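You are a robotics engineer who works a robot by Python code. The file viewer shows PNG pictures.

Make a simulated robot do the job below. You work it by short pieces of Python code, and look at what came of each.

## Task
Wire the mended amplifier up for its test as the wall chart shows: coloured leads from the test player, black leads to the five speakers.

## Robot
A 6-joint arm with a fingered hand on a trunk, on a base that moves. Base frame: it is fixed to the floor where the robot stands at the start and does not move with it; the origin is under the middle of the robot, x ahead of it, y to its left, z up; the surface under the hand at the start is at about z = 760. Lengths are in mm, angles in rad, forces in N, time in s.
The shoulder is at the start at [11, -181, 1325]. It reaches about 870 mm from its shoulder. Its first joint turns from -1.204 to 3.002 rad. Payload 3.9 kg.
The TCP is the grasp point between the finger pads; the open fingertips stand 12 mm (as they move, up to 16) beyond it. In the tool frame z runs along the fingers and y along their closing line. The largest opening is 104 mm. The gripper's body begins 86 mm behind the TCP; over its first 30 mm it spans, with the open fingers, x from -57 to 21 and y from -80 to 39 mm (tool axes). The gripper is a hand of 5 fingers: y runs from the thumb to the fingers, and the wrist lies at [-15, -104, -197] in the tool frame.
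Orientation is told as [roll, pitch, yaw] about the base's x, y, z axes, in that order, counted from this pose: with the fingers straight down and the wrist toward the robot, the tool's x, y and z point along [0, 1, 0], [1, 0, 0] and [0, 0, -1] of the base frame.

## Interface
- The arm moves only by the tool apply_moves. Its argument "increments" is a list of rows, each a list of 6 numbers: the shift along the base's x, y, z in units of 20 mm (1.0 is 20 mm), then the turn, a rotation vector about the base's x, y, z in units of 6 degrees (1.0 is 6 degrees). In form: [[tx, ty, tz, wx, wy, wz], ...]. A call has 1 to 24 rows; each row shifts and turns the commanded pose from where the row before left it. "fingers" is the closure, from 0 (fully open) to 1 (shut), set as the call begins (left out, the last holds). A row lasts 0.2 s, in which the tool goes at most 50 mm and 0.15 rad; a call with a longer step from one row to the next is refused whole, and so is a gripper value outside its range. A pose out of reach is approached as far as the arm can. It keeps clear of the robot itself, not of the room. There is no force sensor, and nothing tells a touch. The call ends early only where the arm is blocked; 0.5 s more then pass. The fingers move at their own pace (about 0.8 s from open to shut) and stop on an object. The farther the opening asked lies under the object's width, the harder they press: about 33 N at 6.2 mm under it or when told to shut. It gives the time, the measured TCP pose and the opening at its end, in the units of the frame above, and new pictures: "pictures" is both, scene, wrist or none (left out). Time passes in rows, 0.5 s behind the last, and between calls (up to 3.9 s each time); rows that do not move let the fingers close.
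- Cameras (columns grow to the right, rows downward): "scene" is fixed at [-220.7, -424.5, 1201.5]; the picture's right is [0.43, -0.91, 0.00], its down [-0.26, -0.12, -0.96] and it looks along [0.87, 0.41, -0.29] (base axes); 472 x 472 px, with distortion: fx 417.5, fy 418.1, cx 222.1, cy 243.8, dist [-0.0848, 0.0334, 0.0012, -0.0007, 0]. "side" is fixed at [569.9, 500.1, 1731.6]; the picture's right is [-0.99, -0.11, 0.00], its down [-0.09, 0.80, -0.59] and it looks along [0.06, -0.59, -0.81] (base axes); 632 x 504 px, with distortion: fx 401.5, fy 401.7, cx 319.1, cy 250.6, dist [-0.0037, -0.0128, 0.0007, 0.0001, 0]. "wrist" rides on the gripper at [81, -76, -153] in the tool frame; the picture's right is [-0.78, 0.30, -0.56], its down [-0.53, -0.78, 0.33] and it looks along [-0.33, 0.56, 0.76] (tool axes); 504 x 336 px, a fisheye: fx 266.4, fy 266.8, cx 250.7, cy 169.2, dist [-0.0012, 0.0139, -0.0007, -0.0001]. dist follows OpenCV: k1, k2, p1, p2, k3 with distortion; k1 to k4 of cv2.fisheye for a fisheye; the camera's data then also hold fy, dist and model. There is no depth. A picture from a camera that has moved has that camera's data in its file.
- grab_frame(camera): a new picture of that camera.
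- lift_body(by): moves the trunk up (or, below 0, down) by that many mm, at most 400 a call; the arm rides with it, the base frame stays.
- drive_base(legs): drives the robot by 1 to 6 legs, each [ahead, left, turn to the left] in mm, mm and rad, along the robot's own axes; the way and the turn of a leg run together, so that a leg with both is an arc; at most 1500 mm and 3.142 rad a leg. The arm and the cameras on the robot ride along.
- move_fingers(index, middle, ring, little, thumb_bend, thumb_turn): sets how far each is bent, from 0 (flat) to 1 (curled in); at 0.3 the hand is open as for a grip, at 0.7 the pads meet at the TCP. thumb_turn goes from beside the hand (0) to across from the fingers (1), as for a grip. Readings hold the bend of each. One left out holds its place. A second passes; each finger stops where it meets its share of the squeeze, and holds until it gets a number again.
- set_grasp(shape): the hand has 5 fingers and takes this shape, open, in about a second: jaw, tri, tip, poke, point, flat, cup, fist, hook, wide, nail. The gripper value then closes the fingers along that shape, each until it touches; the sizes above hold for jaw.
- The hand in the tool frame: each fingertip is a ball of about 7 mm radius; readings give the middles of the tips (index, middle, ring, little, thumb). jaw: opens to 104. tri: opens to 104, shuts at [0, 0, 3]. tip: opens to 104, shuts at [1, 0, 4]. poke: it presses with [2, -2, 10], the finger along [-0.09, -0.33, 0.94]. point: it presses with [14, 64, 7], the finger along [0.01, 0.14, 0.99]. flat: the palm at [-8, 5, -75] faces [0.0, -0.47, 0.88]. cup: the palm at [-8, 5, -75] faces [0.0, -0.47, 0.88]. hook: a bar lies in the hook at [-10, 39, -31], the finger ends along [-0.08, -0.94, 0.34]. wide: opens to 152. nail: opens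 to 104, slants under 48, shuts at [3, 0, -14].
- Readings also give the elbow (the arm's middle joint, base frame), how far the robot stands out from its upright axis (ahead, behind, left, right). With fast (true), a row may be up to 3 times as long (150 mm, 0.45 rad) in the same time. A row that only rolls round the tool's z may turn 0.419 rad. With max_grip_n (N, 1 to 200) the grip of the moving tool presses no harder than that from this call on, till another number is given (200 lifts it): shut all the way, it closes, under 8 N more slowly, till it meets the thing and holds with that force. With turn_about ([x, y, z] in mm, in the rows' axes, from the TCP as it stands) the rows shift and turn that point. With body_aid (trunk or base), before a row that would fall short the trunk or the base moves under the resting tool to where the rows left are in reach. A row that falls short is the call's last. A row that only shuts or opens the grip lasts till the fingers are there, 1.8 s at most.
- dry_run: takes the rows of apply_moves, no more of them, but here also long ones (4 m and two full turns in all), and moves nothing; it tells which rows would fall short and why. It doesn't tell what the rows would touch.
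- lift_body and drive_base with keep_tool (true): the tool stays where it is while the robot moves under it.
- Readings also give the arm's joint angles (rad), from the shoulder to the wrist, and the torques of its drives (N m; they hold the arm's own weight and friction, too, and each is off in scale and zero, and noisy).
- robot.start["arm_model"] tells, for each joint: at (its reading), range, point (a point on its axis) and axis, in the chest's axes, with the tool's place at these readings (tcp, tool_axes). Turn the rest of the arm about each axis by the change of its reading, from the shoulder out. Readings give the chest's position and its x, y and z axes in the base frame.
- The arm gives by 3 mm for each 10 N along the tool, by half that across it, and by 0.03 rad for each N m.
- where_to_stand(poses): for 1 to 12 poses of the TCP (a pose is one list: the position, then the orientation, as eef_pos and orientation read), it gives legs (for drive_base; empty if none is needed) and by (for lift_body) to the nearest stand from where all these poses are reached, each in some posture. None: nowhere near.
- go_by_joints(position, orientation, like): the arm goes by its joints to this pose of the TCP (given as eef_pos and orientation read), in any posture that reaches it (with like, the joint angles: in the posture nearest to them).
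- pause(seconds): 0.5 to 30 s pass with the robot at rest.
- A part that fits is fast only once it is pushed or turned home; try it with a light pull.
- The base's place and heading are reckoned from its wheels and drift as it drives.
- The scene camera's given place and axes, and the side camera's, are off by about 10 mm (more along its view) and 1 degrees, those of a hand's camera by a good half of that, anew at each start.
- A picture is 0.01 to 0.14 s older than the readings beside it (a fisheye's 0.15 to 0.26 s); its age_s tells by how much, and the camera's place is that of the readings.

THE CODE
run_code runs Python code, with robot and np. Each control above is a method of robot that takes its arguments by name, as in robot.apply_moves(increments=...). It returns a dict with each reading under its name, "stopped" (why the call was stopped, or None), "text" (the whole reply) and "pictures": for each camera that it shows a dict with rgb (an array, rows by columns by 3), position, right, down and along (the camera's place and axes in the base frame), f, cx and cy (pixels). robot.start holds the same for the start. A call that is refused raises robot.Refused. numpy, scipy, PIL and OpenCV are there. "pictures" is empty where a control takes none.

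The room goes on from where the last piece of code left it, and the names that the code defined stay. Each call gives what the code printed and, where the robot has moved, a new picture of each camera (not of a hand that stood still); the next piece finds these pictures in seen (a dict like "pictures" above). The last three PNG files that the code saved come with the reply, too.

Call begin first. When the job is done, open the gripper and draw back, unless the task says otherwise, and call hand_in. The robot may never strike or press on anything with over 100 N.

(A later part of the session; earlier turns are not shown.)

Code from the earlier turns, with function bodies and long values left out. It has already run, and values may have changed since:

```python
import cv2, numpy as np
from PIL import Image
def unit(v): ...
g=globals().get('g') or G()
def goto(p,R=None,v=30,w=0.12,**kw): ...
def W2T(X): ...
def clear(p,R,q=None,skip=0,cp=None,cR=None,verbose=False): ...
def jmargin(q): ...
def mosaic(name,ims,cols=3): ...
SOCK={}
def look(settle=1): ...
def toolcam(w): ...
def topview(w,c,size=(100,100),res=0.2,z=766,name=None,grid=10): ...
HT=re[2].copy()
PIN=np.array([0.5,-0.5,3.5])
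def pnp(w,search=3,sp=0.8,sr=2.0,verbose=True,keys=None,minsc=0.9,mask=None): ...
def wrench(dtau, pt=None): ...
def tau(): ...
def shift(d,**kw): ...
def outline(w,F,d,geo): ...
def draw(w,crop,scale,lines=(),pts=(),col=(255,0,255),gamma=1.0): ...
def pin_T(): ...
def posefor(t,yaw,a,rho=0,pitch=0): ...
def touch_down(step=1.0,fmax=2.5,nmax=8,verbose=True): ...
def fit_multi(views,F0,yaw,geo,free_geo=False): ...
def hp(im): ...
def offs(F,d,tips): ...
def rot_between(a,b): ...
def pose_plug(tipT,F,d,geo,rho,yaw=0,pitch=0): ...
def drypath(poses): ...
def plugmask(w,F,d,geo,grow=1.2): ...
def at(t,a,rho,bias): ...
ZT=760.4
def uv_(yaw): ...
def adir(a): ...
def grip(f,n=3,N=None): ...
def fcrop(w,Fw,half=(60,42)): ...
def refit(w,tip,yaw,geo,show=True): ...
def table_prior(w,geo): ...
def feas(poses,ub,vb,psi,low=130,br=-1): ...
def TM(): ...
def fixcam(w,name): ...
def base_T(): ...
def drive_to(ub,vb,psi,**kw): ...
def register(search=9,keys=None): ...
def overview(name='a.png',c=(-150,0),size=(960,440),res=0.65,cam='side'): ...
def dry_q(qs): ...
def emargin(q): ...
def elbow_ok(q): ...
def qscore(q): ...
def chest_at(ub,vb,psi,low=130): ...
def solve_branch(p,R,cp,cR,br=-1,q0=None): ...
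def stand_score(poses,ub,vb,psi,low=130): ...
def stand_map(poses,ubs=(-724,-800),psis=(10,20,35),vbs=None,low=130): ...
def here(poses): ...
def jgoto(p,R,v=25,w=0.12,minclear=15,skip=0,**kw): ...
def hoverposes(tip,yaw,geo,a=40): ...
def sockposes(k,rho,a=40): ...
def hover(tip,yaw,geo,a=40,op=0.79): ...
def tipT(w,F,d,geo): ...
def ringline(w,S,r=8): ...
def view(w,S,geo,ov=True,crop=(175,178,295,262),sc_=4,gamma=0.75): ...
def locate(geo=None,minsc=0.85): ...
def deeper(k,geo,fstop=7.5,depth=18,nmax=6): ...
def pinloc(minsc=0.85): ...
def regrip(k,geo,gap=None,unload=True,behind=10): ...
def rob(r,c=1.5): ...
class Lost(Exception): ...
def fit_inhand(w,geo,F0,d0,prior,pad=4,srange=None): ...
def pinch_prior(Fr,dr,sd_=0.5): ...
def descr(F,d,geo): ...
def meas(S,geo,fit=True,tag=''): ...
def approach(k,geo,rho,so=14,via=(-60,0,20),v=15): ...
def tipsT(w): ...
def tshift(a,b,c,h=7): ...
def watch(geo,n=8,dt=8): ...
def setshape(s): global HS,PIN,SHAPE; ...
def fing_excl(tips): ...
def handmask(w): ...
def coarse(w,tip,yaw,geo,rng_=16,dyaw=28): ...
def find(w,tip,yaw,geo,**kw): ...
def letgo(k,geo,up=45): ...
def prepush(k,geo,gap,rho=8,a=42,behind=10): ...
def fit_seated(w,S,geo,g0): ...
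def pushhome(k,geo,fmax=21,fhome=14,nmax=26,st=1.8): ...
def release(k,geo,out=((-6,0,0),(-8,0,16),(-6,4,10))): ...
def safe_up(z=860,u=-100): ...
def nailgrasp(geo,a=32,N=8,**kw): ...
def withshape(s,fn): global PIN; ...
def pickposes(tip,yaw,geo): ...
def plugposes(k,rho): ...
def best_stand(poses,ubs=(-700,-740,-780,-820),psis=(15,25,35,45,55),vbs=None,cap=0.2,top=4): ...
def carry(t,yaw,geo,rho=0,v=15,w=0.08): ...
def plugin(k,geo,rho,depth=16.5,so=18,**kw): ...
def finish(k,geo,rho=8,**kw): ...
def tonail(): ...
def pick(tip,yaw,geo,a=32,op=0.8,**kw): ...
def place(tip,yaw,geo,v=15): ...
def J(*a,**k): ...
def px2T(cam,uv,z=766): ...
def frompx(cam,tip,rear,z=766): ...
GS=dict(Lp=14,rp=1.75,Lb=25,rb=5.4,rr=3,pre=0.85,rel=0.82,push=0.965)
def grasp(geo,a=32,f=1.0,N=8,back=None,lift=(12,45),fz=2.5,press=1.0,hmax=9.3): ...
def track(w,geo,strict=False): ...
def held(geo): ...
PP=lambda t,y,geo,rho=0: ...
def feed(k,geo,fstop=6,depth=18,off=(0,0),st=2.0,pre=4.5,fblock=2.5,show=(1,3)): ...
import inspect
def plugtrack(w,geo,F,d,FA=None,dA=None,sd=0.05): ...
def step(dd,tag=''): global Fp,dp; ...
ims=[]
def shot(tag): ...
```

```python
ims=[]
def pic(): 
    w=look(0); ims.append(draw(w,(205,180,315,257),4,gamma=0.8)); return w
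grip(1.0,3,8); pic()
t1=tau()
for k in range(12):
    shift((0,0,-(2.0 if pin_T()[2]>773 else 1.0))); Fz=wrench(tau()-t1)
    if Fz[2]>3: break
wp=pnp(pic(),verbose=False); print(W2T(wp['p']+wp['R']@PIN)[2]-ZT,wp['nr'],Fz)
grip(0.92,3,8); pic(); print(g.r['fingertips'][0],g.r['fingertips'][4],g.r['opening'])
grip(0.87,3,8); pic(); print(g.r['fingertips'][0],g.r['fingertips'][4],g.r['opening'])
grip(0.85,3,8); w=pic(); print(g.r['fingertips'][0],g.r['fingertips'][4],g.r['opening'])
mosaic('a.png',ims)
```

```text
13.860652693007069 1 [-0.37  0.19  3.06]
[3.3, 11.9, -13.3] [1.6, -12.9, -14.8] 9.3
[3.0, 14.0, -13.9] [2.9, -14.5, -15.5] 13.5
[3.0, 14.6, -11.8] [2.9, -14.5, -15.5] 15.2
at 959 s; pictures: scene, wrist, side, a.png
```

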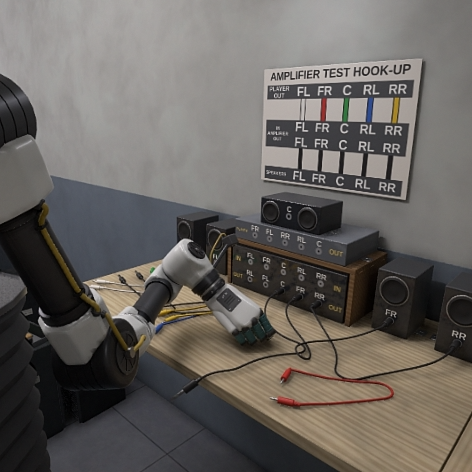

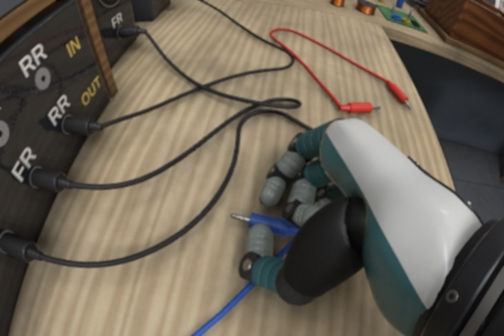

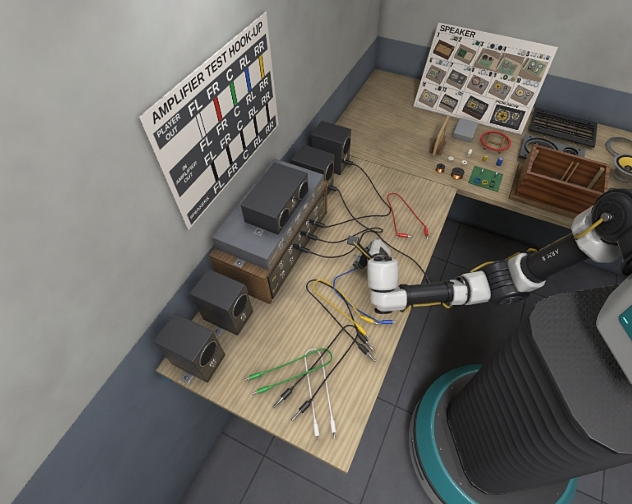

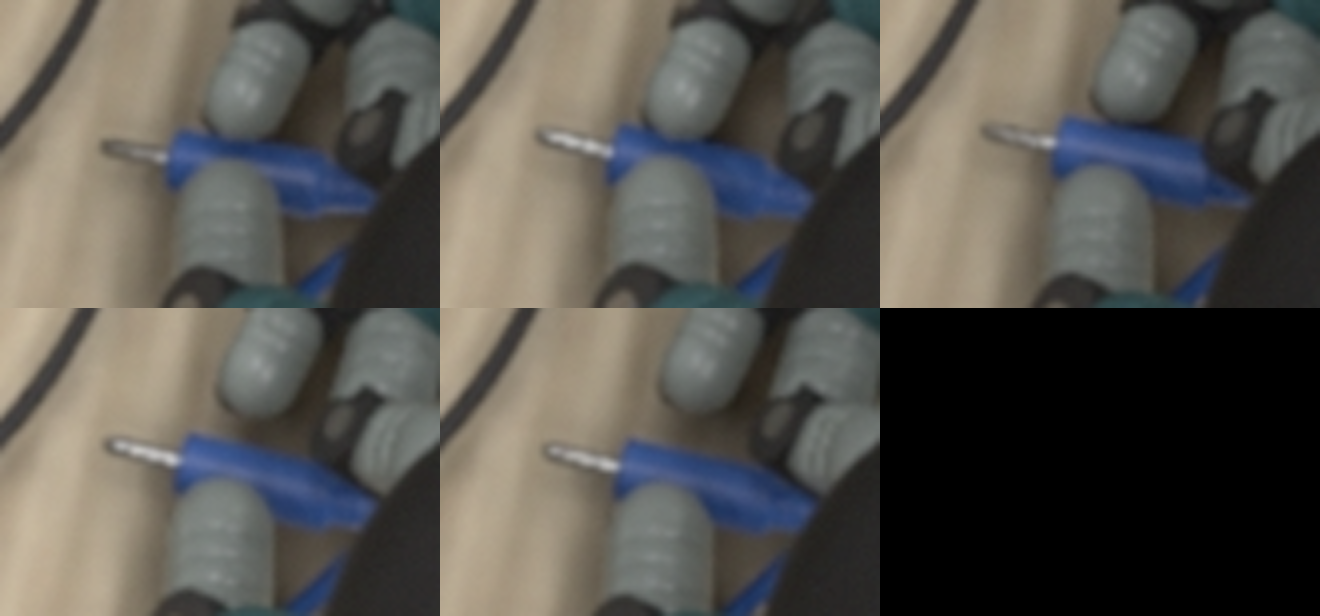

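```python
src='''
def pinch_prior(Fr,dr,sd_=0.05):
    s0=(Fr-PIN)@dr; C0=Fr-s0*dr; v=unit(C0-HT); t0=np.arctan2(dr[2],dr[0])
    def pr(F,d): return np.array([((F-s0*d)-C0)@v/0.04,(np.arctan2(d[2],d[0])-t0)/0.002])
    return pr
def grasp(geo,a=32,f=1.0,N=8,back=None,lift=(12,45),fz=2.5,press=1.0,hmax=9.3,N2=25):
    back=geo.get('back',geo['Lb']/2) if back is None else back
    FT,yw=g.FT,g.yw; c=FT-back*uv_(yw); ims=[]
    goto(*posefor((c[0],c[1],788),yw,a),v=10); goto(*posefor((c[0],c[1],778),yw,a),v=6)
    w=look(); tip,yw2=refit(w,(FT+geo['Lp']*uv_(yw))[:2],yw,geo); ims.append(g.im)
    if np.linalg.norm(g.FT-FT)>4.5: print('fit jumped'); mosaic('a.png',ims); return False
    c=g.FT-back*uv_(yw2); t0=tau(); goto(*posefor((c[0],c[1],777),yw2,a),v=6)
    def down():
        t1=tau()
        for k in range(12):
            shift((0,0,-(2.0 if pin_T()[2]>772 else 1.0))); Fz=wrench(tau()-t1)
            if Fz[2]>fz+0.5 and (pin_T()[2]<771 or Fz[2]>5): break
        wp=pnp(look(0),verbose=False); h=W2T(wp['p']+wp['R']@PIN)[2]-ZT; print('tilt',a,'tips above table %.1f'%h,'rings',wp['nr'],Fz.round(1))
        return h<hmax+(0 if wp['nr']>=3 else 0.7)
    ok=down()
    if not ok:
        shift((0,0,3)); grip(geo['pre']+0.015,3,N); ok=down()
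    for tr in range(2):
        if ok: break
        shift((0,0,5)); a-=3; goto(*posefor((c[0],c[1],pin_T()[2]),yw2,a),v=6); ok=down()
    if not ok: mosaic('a.png',ims+[draw(look(0),(185,175,305,259),4)]); shift((0,0,20),n=2); return False
    grip(geo['pre']+0.015,2,N); shift((0,0,-press)); grip(f,5,N); ims.append(draw(look(0),(195,175,315,259),4))
    if N2>N: grip(f,5,N2)
    print('tips',g.r['fingertips'][0],g.r['fingertips'][4])
    wb=look(0); a0=adir(a); wp=pnp(wb,verbose=False)
    if wp['nr']>=3: wb=wp
    g.FA,g.dA,s=fit_inhand(wb,geo,PIN+a0*back+1*np.array([-a0[2],0,a0[0]]),a0,table_prior(wb,geo)); g.F,g.d=g.FA.copy(),g.dA.copy(); g.wtab=wb
    print('table',descr(g.F,g.d,geo),offs(g.F,g.d,wb['tips'])); ims.append(draw(wb,(195,175,315,259),4,outline(toolcam(wb),g.F,g.d,geo))); ims.append(draw(wb,(195,175,315,259),4)); mosaic('a.png',ims)
    for dz in lift:
        shift((0,0,dz),n=3); w=look(0); track(w,geo); t=w['tips']; ims.append(draw(w,(195,175,315,259),4))
        print('lift ',descr(g.F,g.d,geo),'tips',t[0],t[4])
    mosaic('a.png',ims); g.gims=ims
    return True
'''
open('lib28.py','w').write(src); exec(src)
GS['back']=15
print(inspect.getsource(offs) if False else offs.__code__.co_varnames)
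grip(0.8,3,200); shift((0,0,12),n=2); w=look()
t0_=tipT(w,g.F,g.d,GS)
t,y=find(w,t0_[:2],-8,GS,rng_=12,dyaw=20)
Image.fromarray(g.im).save('b.png'); Image.fromarray(draw(w,(150,130,350,310),4)).save('c.png')
```

```text
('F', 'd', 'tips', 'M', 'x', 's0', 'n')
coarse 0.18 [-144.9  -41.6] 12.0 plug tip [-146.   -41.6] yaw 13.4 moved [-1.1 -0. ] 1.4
at 961 s; pictures: scene, wrist, side, b.png, c.png
```

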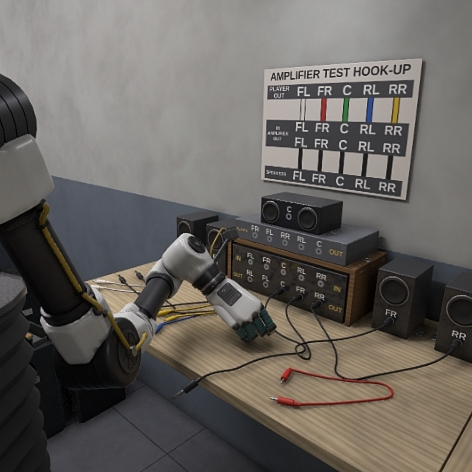

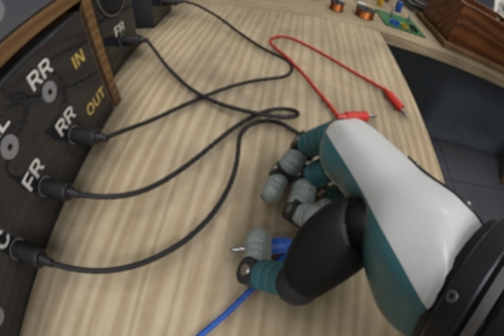

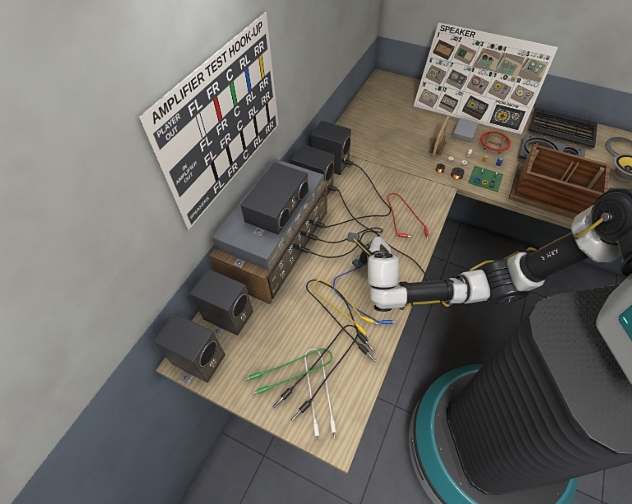

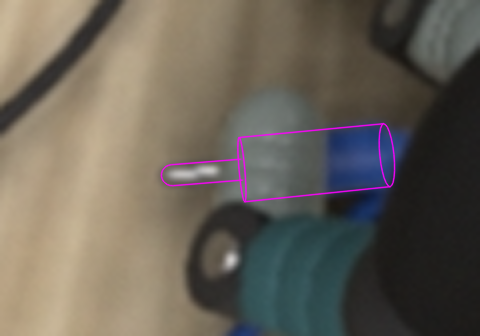

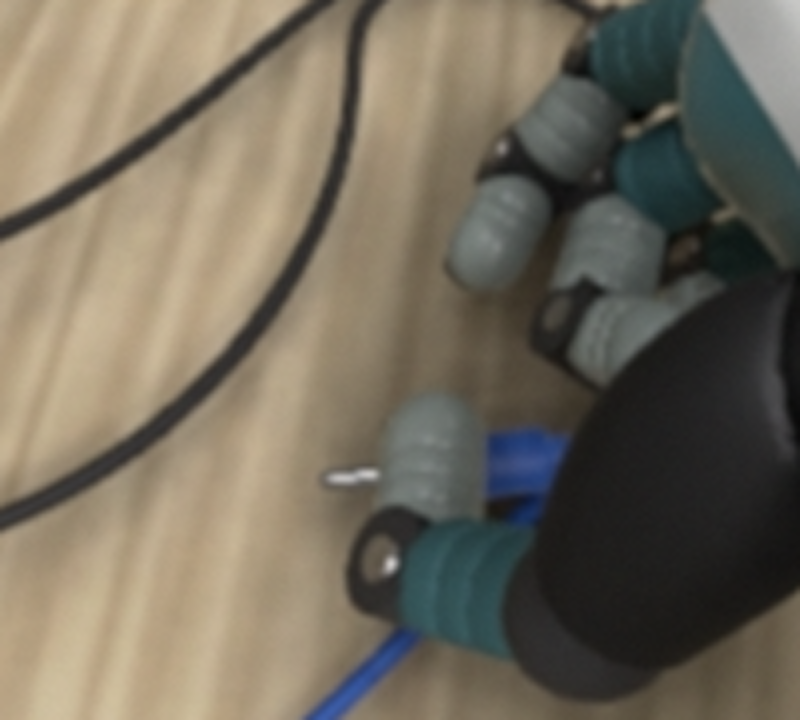

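```python
shift((0,0,15),n=2)
ps=hoverposes((-146,-41.6),13,GS,32); goto(*ps[1],v=10); w=look()
t,y=find(w,(-146,-41.6),13,GS,rng_=10,dyaw=16)
Image.fromarray(g.im).save('b.png'); topview(w,(-165,-35),(140,120),0.2,name='c.png')
```

```text
coarse 0.39 [-143.8  -38. ] 21.0 plug tip [-145.5  -39.9] yaw 15.3 moved [-1.7 -1.9] -5.7
at 964 s; pictures: scene, wrist, side, b.png, c.png
```

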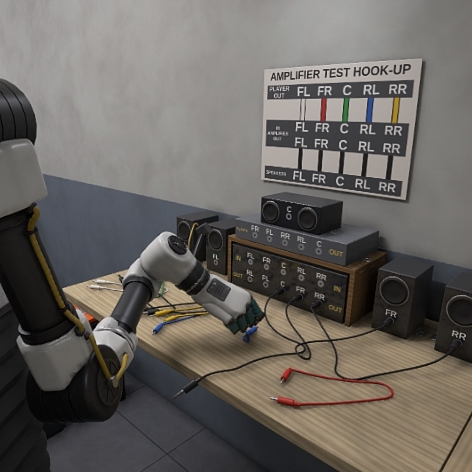

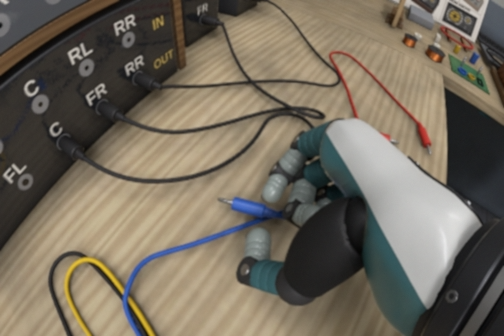

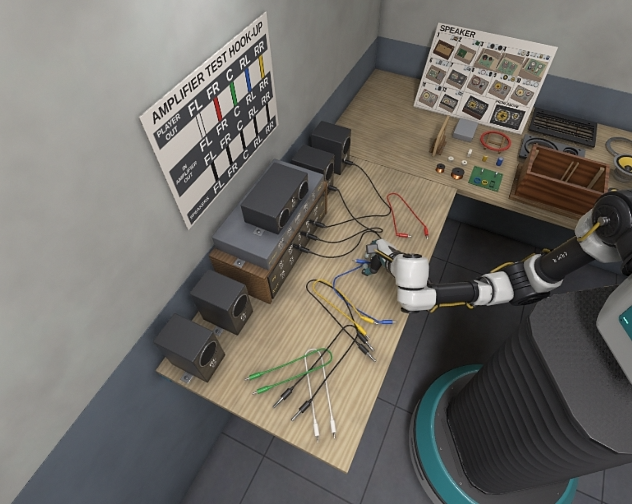

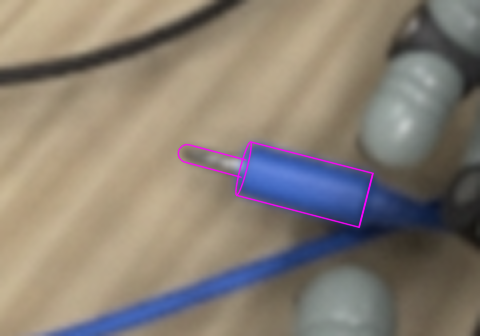

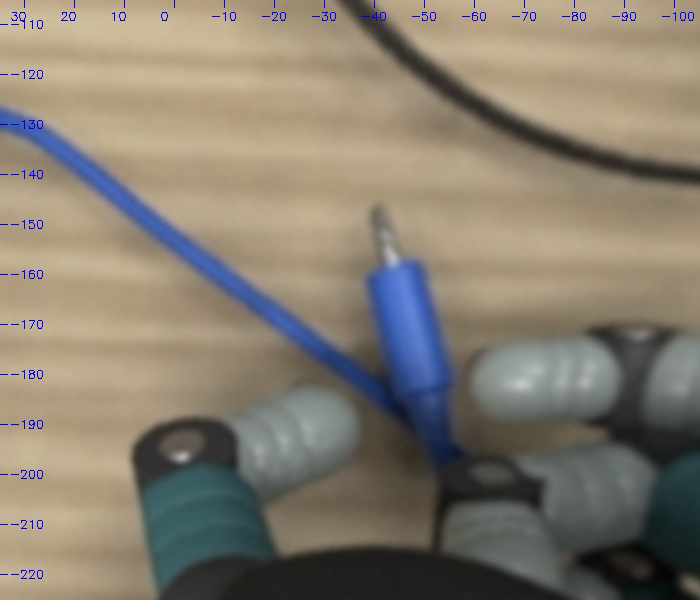

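```python
src='''
def grasp(geo,a=32,f=1.0,N=8,back=None,lift=(12,45),fz=2.5,press=1.0,hmax=9.3,N2=25,slide=0,side=0,refine=True):
    back=geo.get('back',geo['Lb']/2) if back is None else back
    FT,yw=g.FT,g.yw; c=FT-(back-slide)*uv_(yw); ims=[]
    goto(*posefor((c[0],c[1],788),yw,a),v=10); goto(*posefor((c[0],c[1],778),yw,a),v=6)
    yw2=yw
    if refine:
        w=look(); tip,yw2=refit(w,(FT+geo['Lp']*uv_(yw))[:2],yw,geo); ims.append(g.im)
        if np.linalg.norm(g.FT-FT)>4.5: print('fit jumped'); mosaic('a.png',ims); return False
    c=g.FT-(back-slide)*uv_(yw2)+side*uv_(yw2+90); t0=tau(); goto(*posefor((c[0],c[1],777),yw2,a),v=6)
    def down():
        t1=tau()
        for k in range(12):
            shift((0,0,-(2.0 if pin_T()[2]>772 else 1.0))); Fz=wrench(tau()-t1)
            if Fz[2]>fz+0.5 and (pin_T()[2]<771 or Fz[2]>5): break
        wp=pnp(look(0),verbose=False); h=W2T(wp['p']+wp['R']@PIN)[2]-ZT; print('tilt',a,'tips above table %.1f'%h,'rings',wp['nr'],Fz.round(1))
        return h<hmax+(0 if wp['nr']>=3 else 0.7)
    ok=down()
    if not ok:
        shift((0,0,3)); grip(geo['pre']+0.015,3,N); ok=down()
    for tr in range(2):
        if ok: break
        shift((0,0,5)); a-=3; goto(*posefor((c[0],c[1],pin_T()[2]),yw2,a),v=6); ok=down()
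    if not ok: mosaic('a.png',ims+[draw(look(0),(195,175,315,259),4)]); shift((0,0,20),n=2); return False
    if slide:
        shift((0,0,1.5)); c=g.FT-back*uv_(yw2); e=c-pin_T(); shift((e[0],e[1],0),n=4); ims.append(draw(look(0),(195,175,315,259),4)); down()
    grip(geo['pre']+0.015,2,N); shift((0,0,-press)); grip(f,5,N)
    if N2>N: grip(f,5,N2)
    print('tips',g.r['fingertips'][0],g.r['fingertips'][4])
    wb=look(0); a0=adir(a); wp=pnp(wb,verbose=False)
    if wp['nr']>=3: wb=wp
    g.FA,g.dA,s=fit_inhand(wb,geo,PIN+a0*back+1*np.array([-a0[2],0,a0[0]]),a0,table_prior(wb,geo)); g.F,g.d=g.FA.copy(),g.dA.copy(); g.wtab=wb
    print('table',descr(g.F,g.d,geo),offs(g.F,g.d,wb['tips'])); ims.append(draw(wb,(195,175,315,259),4,outline(toolcam(wb),g.F,g.d,geo))); ims.append(draw(wb,(195,175,315,259),4)); mosaic('a.png',ims)
    for dz in lift:
        shift((0,0,dz),n=3); w=look(0); track(w,geo); t=w['tips']; ims.append(draw(w,(195,175,315,259),4))
        print('lift ',descr(g.F,g.d,geo),'tips',t[0],t[4])
    mosaic('a.png',ims); g.gims=ims
    return True
'''
open('lib28.py','a').write(src); exec(src)
grip(0.82,3,200)
ok=grasp(GS,slide=13,side=-1.5)
```

```text
plug tip [-146.7  -40.2] yaw 14.6 moved [-1.3 -0.3] -0.8
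tilt 32 tips above table 9.9 rings 4 [-0.8 -0.5  3.7]
tilt 32 tips above table 9.3 rings 4 [-1.3  0.4  3.6]
tilt 29 tips above table 8.6 rings 4 [-1.3  1.4  4. ]
tilt 29 tips above table 7.9 rings 3 [-2.3  0.3  5. ]
tips [4.1, 7.9, -14.4] [3.8, -10.8, -16.0]
table tip [28.5  0.3  1.6] F [16.6  1.4 -5. ] tilt 29.0 side -4.8 rms 0.97 grip at 15.7, axis below 2.8
poor fit 2.51, kept the old pose
lift  tip [28.5  0.3  1.6] F [16.6  1.4 -5. ] tilt 29.0 side -4.8 rms 2.51 tips [  6.1   7.8 -12.8] [  2.2 -11.5 -14.7]
poor fit 3.17, kept the old pose
lift  tip [28.5  0.3  1.6] F [16.6  1.4 -5. ] tilt 29.0 side -4.8 rms 3.17 tips [  5.5   7.9 -12.8] [  2.2 -11.5 -14.7]
at 994 s; pictures: scene, wrist, side, c.png, a.png
```

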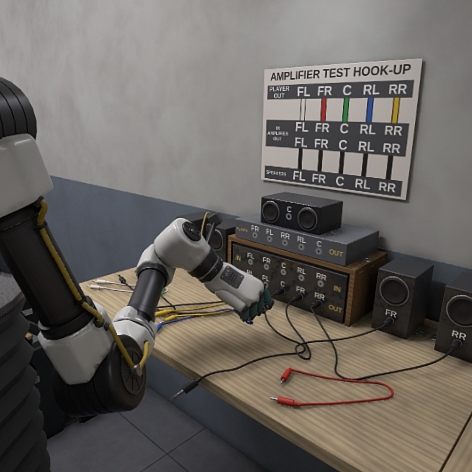

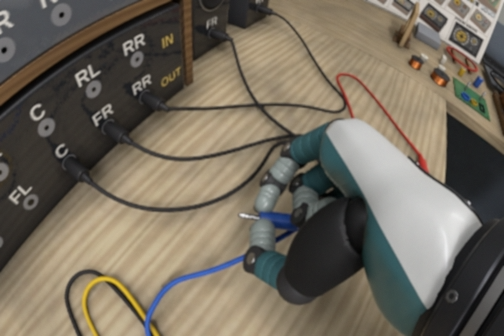

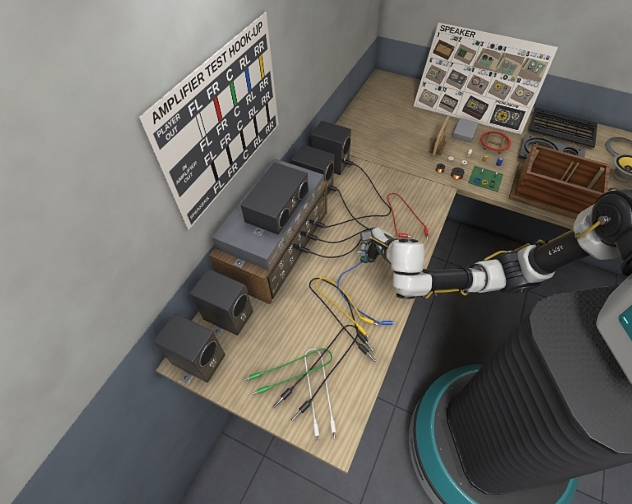

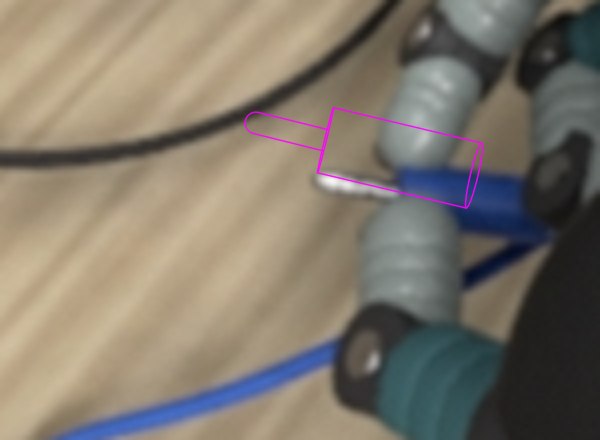

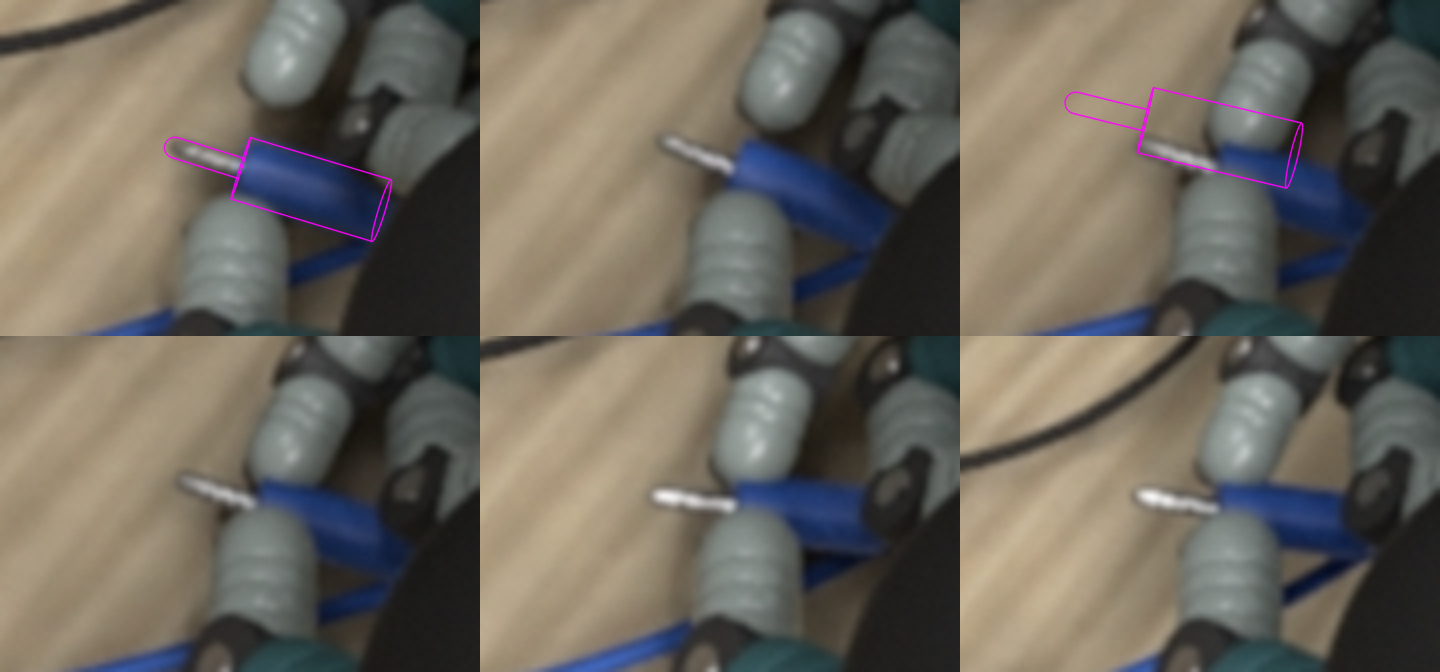

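```python
for y in (60,110,150,170):
    ps=[posefor((-215,-30,z),y,32) for z in (800,768)]
    print(y,here(ps))
goto(*posefor((-190,-45,795),20,30),v=10)
J(*posefor((-215,-30,795),155,31),v=12,w=0.08,minclear=5)
goto(*posefor((-215,-30,774),155,31),v=8)
w=look(0); Image.fromarray(draw(w,(100,100,400,336),4)).save('b.png')
```

```text
60 [0.42, 0.42]
110 [np.float64(-0.05), np.float64(0.16)]
150 [np.float64(0.52), np.float64(0.48)]
170 [0.3, 0.3]
jgoto: too close 0.1 (-5.5, 'table', 0)
Traceback (most recent call last):
  File "code118", line 5, in <module>
    J(*posefor((-215,-30,795),155,31),v=12,w=0.08,minclear=5)
    ~^^^^^^^^^^^^^^^^^^^^^^^^^^^^^^^^^^^^^^^^^^^^^^^^^^^^^^^^
RuntimeError: jgoto failed
at 996 s; pictures: scene, wrist, side
```

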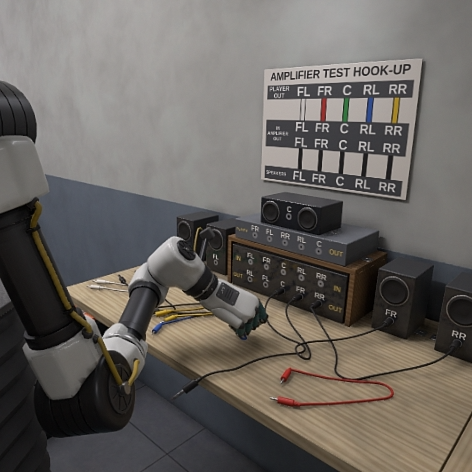

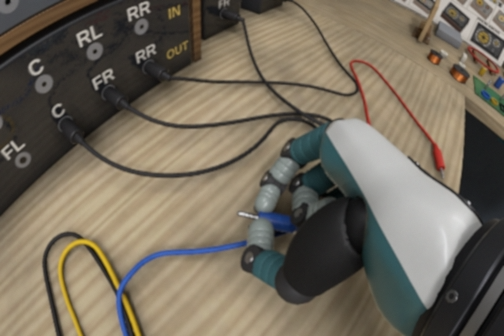

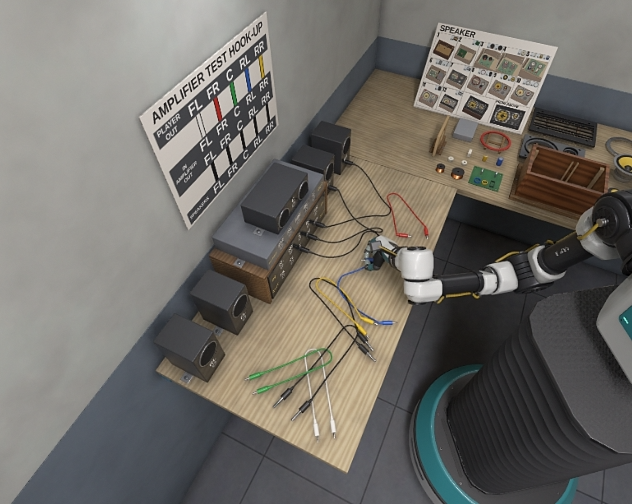

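```python
np.set_printoptions(precision=2,suppress=True,linewidth=200)
for c in ((-215,-30,800),(-170,-30,800),(-170,0,800),(-150,-30,810)):
    q=g.q; out=[]
    for y in range(20,171,15):
        p,R=posefor(c,y,31); q2=solve_branch(p,R,g.cp,g.cR,q0=q)
        if q2 is None: out.append('%d:-'%y); continue
        q=q2; out.append('%d:%.2f'%(y,qscore(q)))
        if c[0]==-215 and y in(95,110,125): print(y,q,emargin(q),jmargin(q))
    print(c,' '.join(out))
```

```text
95 [-0.6   1.18  0.    1.94  0.3  -0.37  1.63] 1.0251873298516412 0.5560965767673332
110 [-0.59  1.32  0.    1.91  0.94 -0.22  0.97] 1.171119330629965 0.561998153177384
125 [-0.35  1.29  0.    1.79  1.78 -0.52  0.01] 1.1603480928521648 0.7213789488242155
(-215, -30, 800) 20:0.18 35:0.27 50:0.39 65:0.42 80:0.41 95:0.12 110:-0.03 125:0.27 140:0.59 155:0.50 170:0.32
(-170, -30, 800) 20:0.28 35:0.36 50:0.49 65:0.55 80:0.45 95:0.28 110:0.29 125:0.57 140:0.48 155:0.36 170:0.19
(-170, 0, 800) 20:0.20 35:0.27 50:0.38 65:0.53 80:0.57 95:0.43 110:0.43 125:0.59 140:0.49 155:0.38 170:0.21
(-150, -30, 810) 20:0.32 35:0.40 50:0.54 65:0.58 80:0.48 95:0.33 110:0.38 125:0.54 140:0.43 155:0.30 170:0.11
at 996 s; pictures: none, as the robot has not moved
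```

```python
for y in (50,80,110,135,160):
    J(*posefor((-172,-20,800),y,31),v=12,w=0.08,minclear=5)
goto(*posefor((-225,-25,800),160,31),v=10)
goto(*posefor((-225,-25,774),160,31),v=8)
w=look(0); Image.fromarray(draw(w,(100,100,400,336),4)).save('b.png')
```

```text
at 1010 s; pictures: scene, wrist, side, b.png
```

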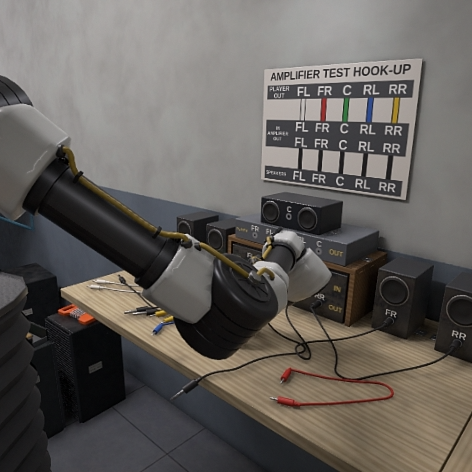

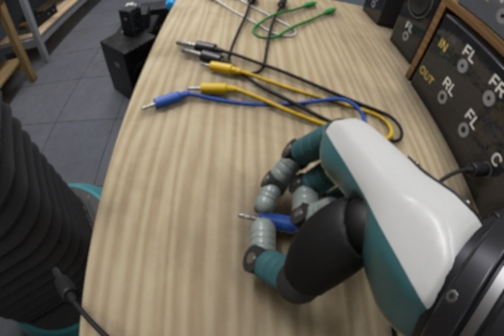

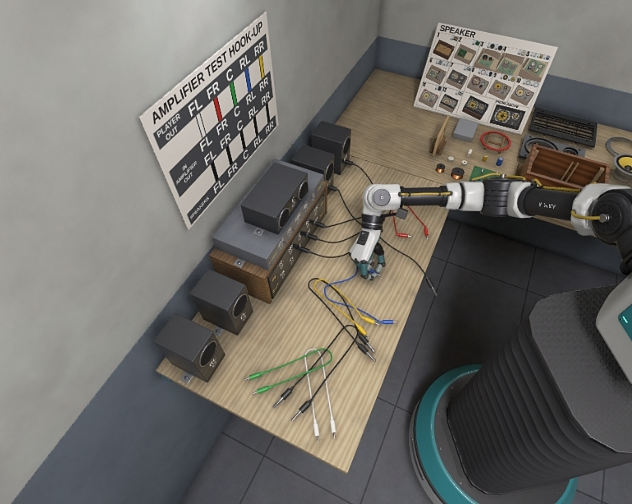

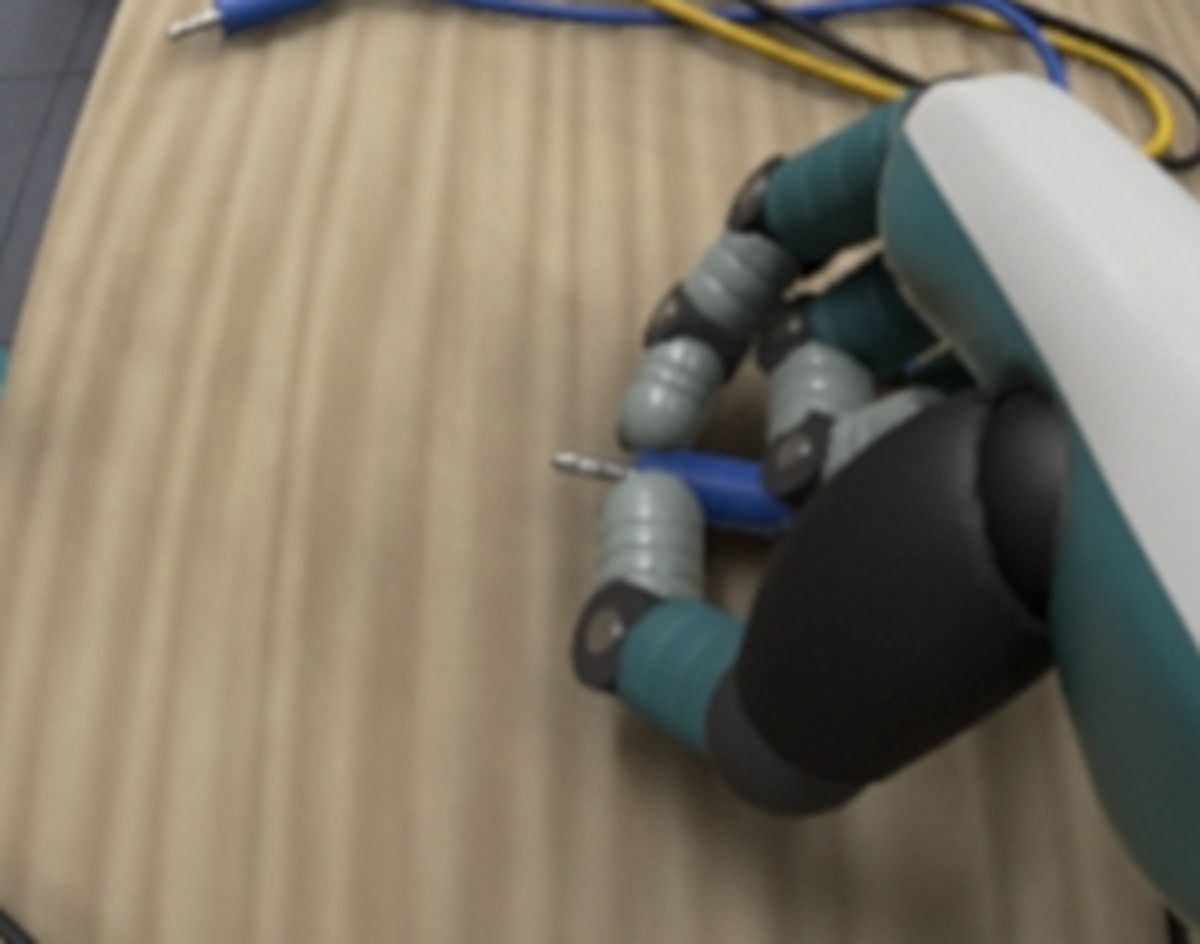

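```python
shift((0,0,-3)); grip(0.9,3,8); grip(0.8,3,200); shift((0,0,20),n=2)
tp=np.array([-225,-25.])+16*uv_(160)[:2]
ps=hoverposes(tp,160,GS,32); goto(*ps[1],v=10); w=look()
t,y=find(w,tp,160,GS,rng_=20,dyaw=40)
Image.fromarray(g.im).save('b.png'); topview(w,(-215,-25),(140,120),0.2,name='c.png')
```

```text
coarse 0.37 [-219.5   -6.8] 120.0 plug tip [-204.4    0.1] yaw 88.1 moved [15.  7.] -31.9
at 1016 s; pictures: scene, wrist, side, b.png, c.png
```

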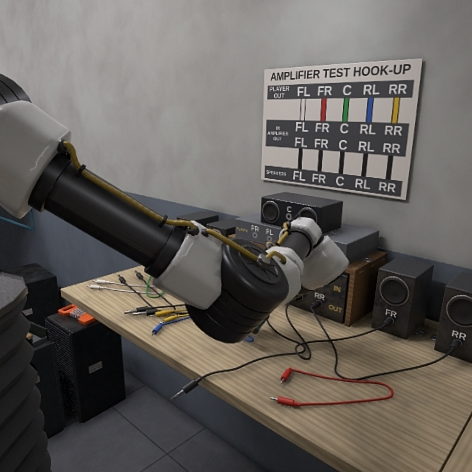

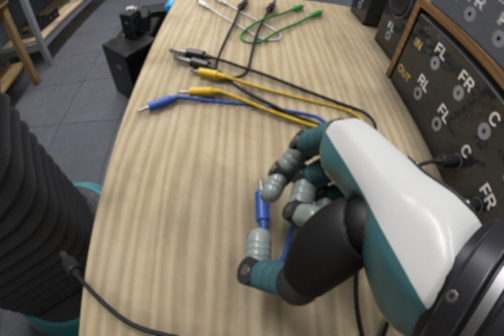

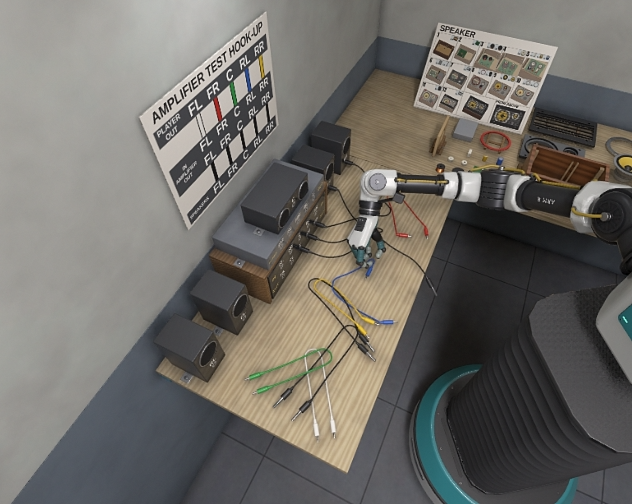

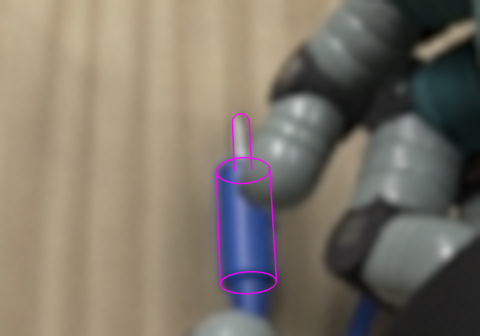

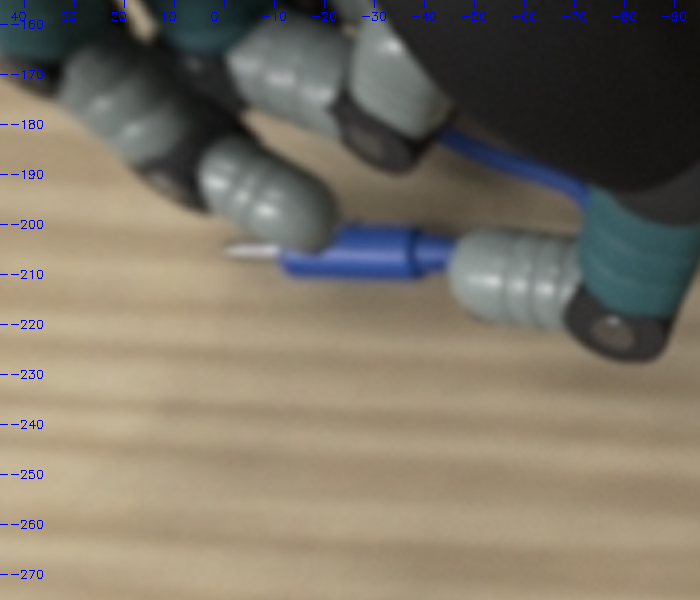

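```python
shift((0,0,20),n=2)
for y in (130,100):
    J(*posefor((-180,-25,825),y,32),v=20,w=0.12,minclear=5)
print(here(hoverposes((-204.4,0),88,GS,32)))
ok=pick((-204.4,0.1),88,GS,a=31,op=0.81)
```

```text
[None, np.float64(0.13), np.float64(0.31), None]
jgoto: no good posture None
Traceback (most recent call last):
  File "code122", line 5, in <module>
    ok=pick((-204.4,0.1),88,GS,a=31,op=0.81)
RuntimeError: no hover
at 1022 s; pictures: scene, wrist, side
```

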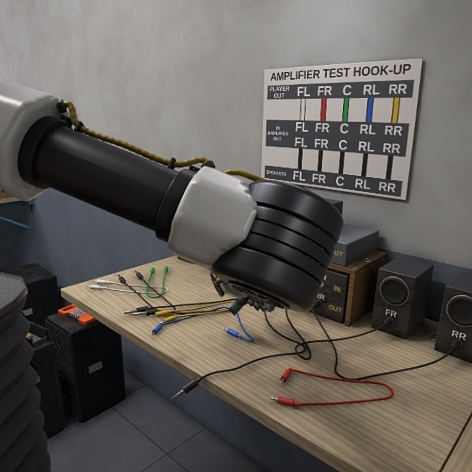

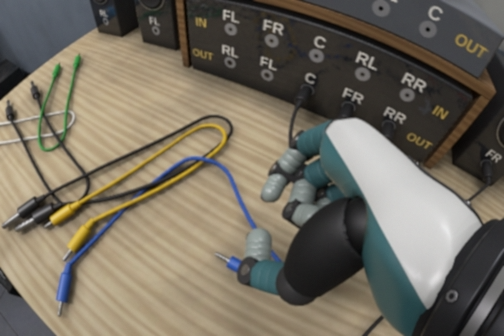

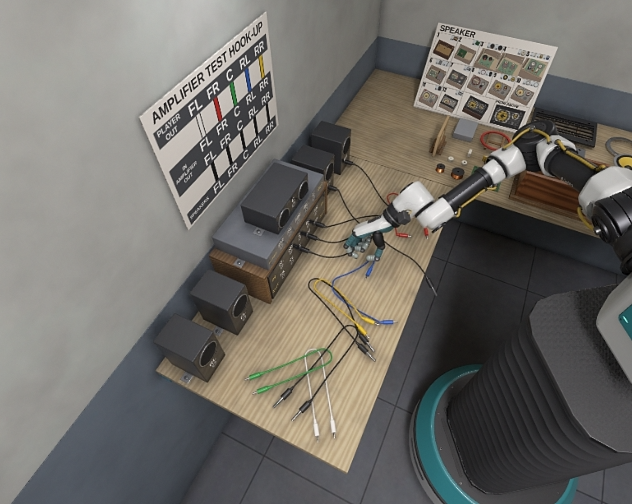

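```python
grip(0.81,3,200)
J(*posefor((-185,-30,800),88,31),v=15,minclear=5)
goto(*posefor((-214,-42,794),88,31),v=10); w=look()
t,y=find(w,(-204.4,0.1),88,GS,rng_=8,dyaw=12)
ok=grasp(GS,a=31,lift=(12,18))
```

```text
coarse 0.44 [-205.8    3.6] 92.0 plug tip [-205.4    2. ] yaw 88.8 moved [ 0.4 -1.6] -3.2
plug tip [-205.8    0.8] yaw 88.8 moved [-0.4 -1.3] 0.0
tilt 31 tips above table 7.7 rings 4 [-0.7 -1.6  4.6]
tips [4.0, 9.2, -14.5] [2.7, -10.2, -15.9]
table tip [24.2 -0.7  0.5] F [12.5 -0.9 -6.6] tilt 31.2 side 0.7 rms 1.25 grip at 12.3, axis below 2.6
lift  tip [24.2 -1.3  0.7] F [12.4 -1.5 -6.3] tilt 31.1 side 0.8 rms 1.14 tips [  4.5   8.9 -13.3] [  3.4  -9.8 -15.3]
lift  tip [24.5 -1.9  0.9] F [12.8 -1.7 -6.2] tilt 31.1 side -0.8 rms 1.06 tips [  4.5   8.9 -13.3] [  3.4  -9.8 -15.3]
at 1039 s; pictures: scene, wrist, side, a.png
```

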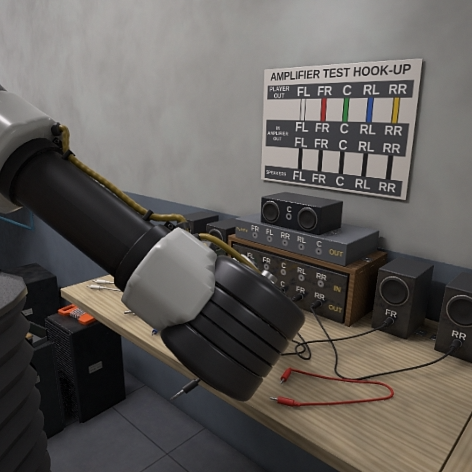

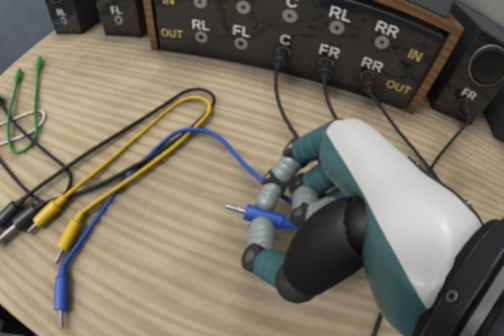

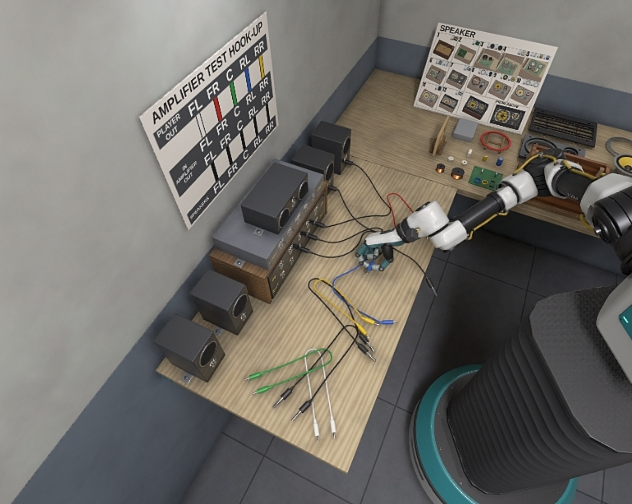

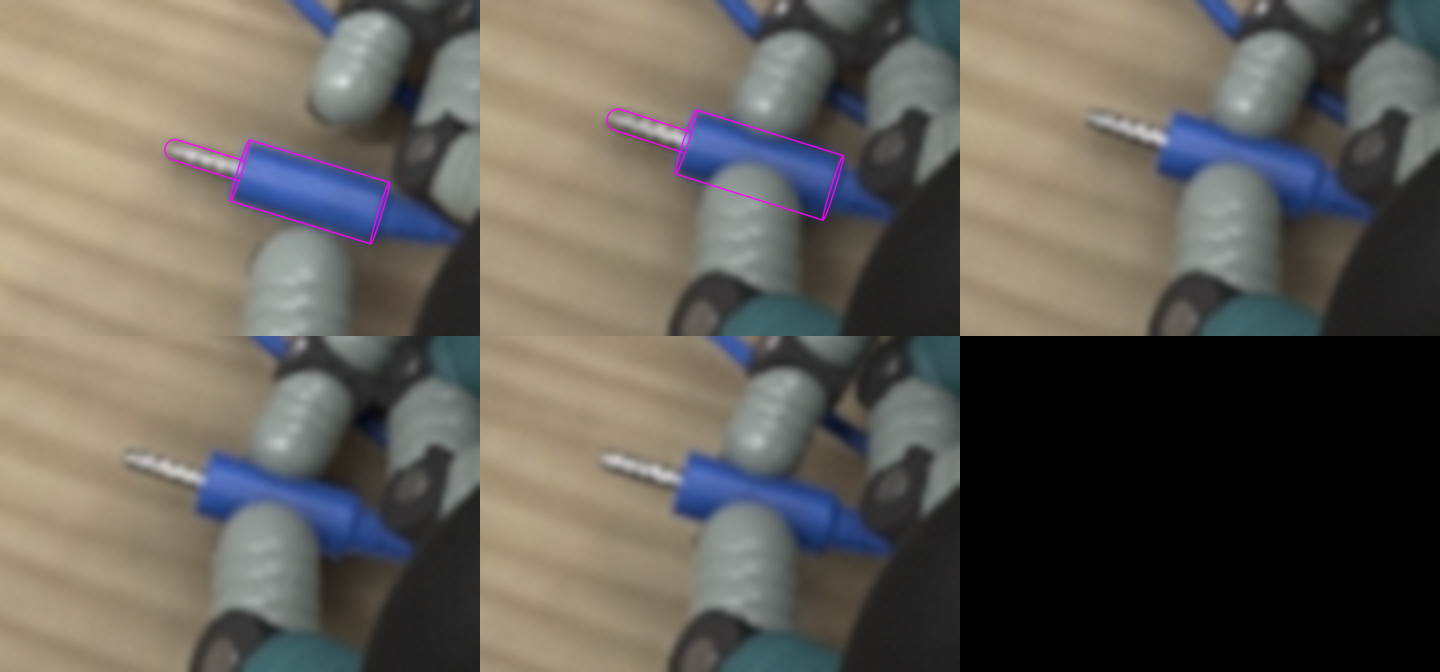

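```python
def rhotable(k,geo=GS,rhos=(-20,-14,-7,0,10,20,30,40,50,60,70),F=None,d=None,extra=2):
    F=g.F if F is None else F; d=g.d if d is None else d; out=[]
    for rho in rhos:
        p,R=pose_plug(SOCK[k]+[geo['Lp']+extra,0,0],F,d,geo,rho); q=solve_branch(p,R,g.cp,g.cR,q0=g.q)
        c=clear(p,R,q,skip=6)
        out.append('%d:%s/%s%d'%(rho,'-' if q is None else '%.2f'%qscore(q),c[1][:3],c[0]))
    print(k,' '.join(out))
for k in ('iRL','iRR','iC','iFR','iFL','pFR','pRR','pC'): rhotable(k)
```

```text
iRL -20:0.09/spk1 -14:0.14/spk1 -7:0.19/spk1 0:0.24/spk1 10:0.30/spk2 20:0.35/spk4 30:0.39/spk4 40:0.42/spk7 50:0.43/amp13 60:0.43/amp13 70:0.42/amp13
iRR -20:0.15/spk1 -14:0.19/spk1 -7:0.24/spk1 0:0.28/spk1 10:0.33/spk2 20:0.37/spk5 30:0.40/amp13 40:0.42/amp13 50:0.43/amp13 60:0.42/amp13 70:0.39/amp13
iC -20:-0.02/pla8 -14:0.06/amp14 -7:0.12/spk6 0:0.18/spk1 10:0.25/spk2 20:0.31/spk4 30:0.36/spk4 40:0.40/spk2 50:0.42/spk1 60:0.43/spk11 70:0.43/pla10
iFR -20:-/amp14 -14:-0.11/amp14 -7:0.01/amp14 0:0.09/amp13 10:0.18/spk8 20:0.25/spk4 30:0.31/spk4 40:0.36/spk2 50:0.40/spk1 60:0.42/spk1 70:0.42/spk1
iFL -20:-/amp14 -14:-/amp14 -7:-/amp14 0:-0.06/amp13 10:0.08/amp13 20:0.17/amp13 30:0.25/spk5 40:0.31/spk2 50:0.35/spk1 60:0.38/spk1 70:0.40/spk1
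pFR -20:-/pla20 -14:-0.04/pla20 -7:0.04/pla20 0:0.11/pla20 10:0.20/pla20 20:0.27/pla20 30:0.33/amp19 40:0.34/amp16 50:0.38/amp14 60:0.45/amp14 70:0.39/amp14
pRR -20:0.13/pla20 -14:0.18/pla20 -7:0.22/pla20 0:0.26/pla20 10:0.32/pla20 20:0.29/pla20 30:0.29/amp19 40:0.32/amp16 50:0.40/amp14 60:0.44/amp14 70:0.41/amp14
pC -20:0.25/spk17 -14:0.28/pla20 -7:0.31/pla20 0:0.34/pla20 10:0.31/pla20 20:0.30/pla20 30:0.32/amp19 40:0.40/amp16 50:0.49/amp14 60:0.48/amp14 70:0.47/amp14
at 1039 s; pictures: none, as the robot has not moved
```

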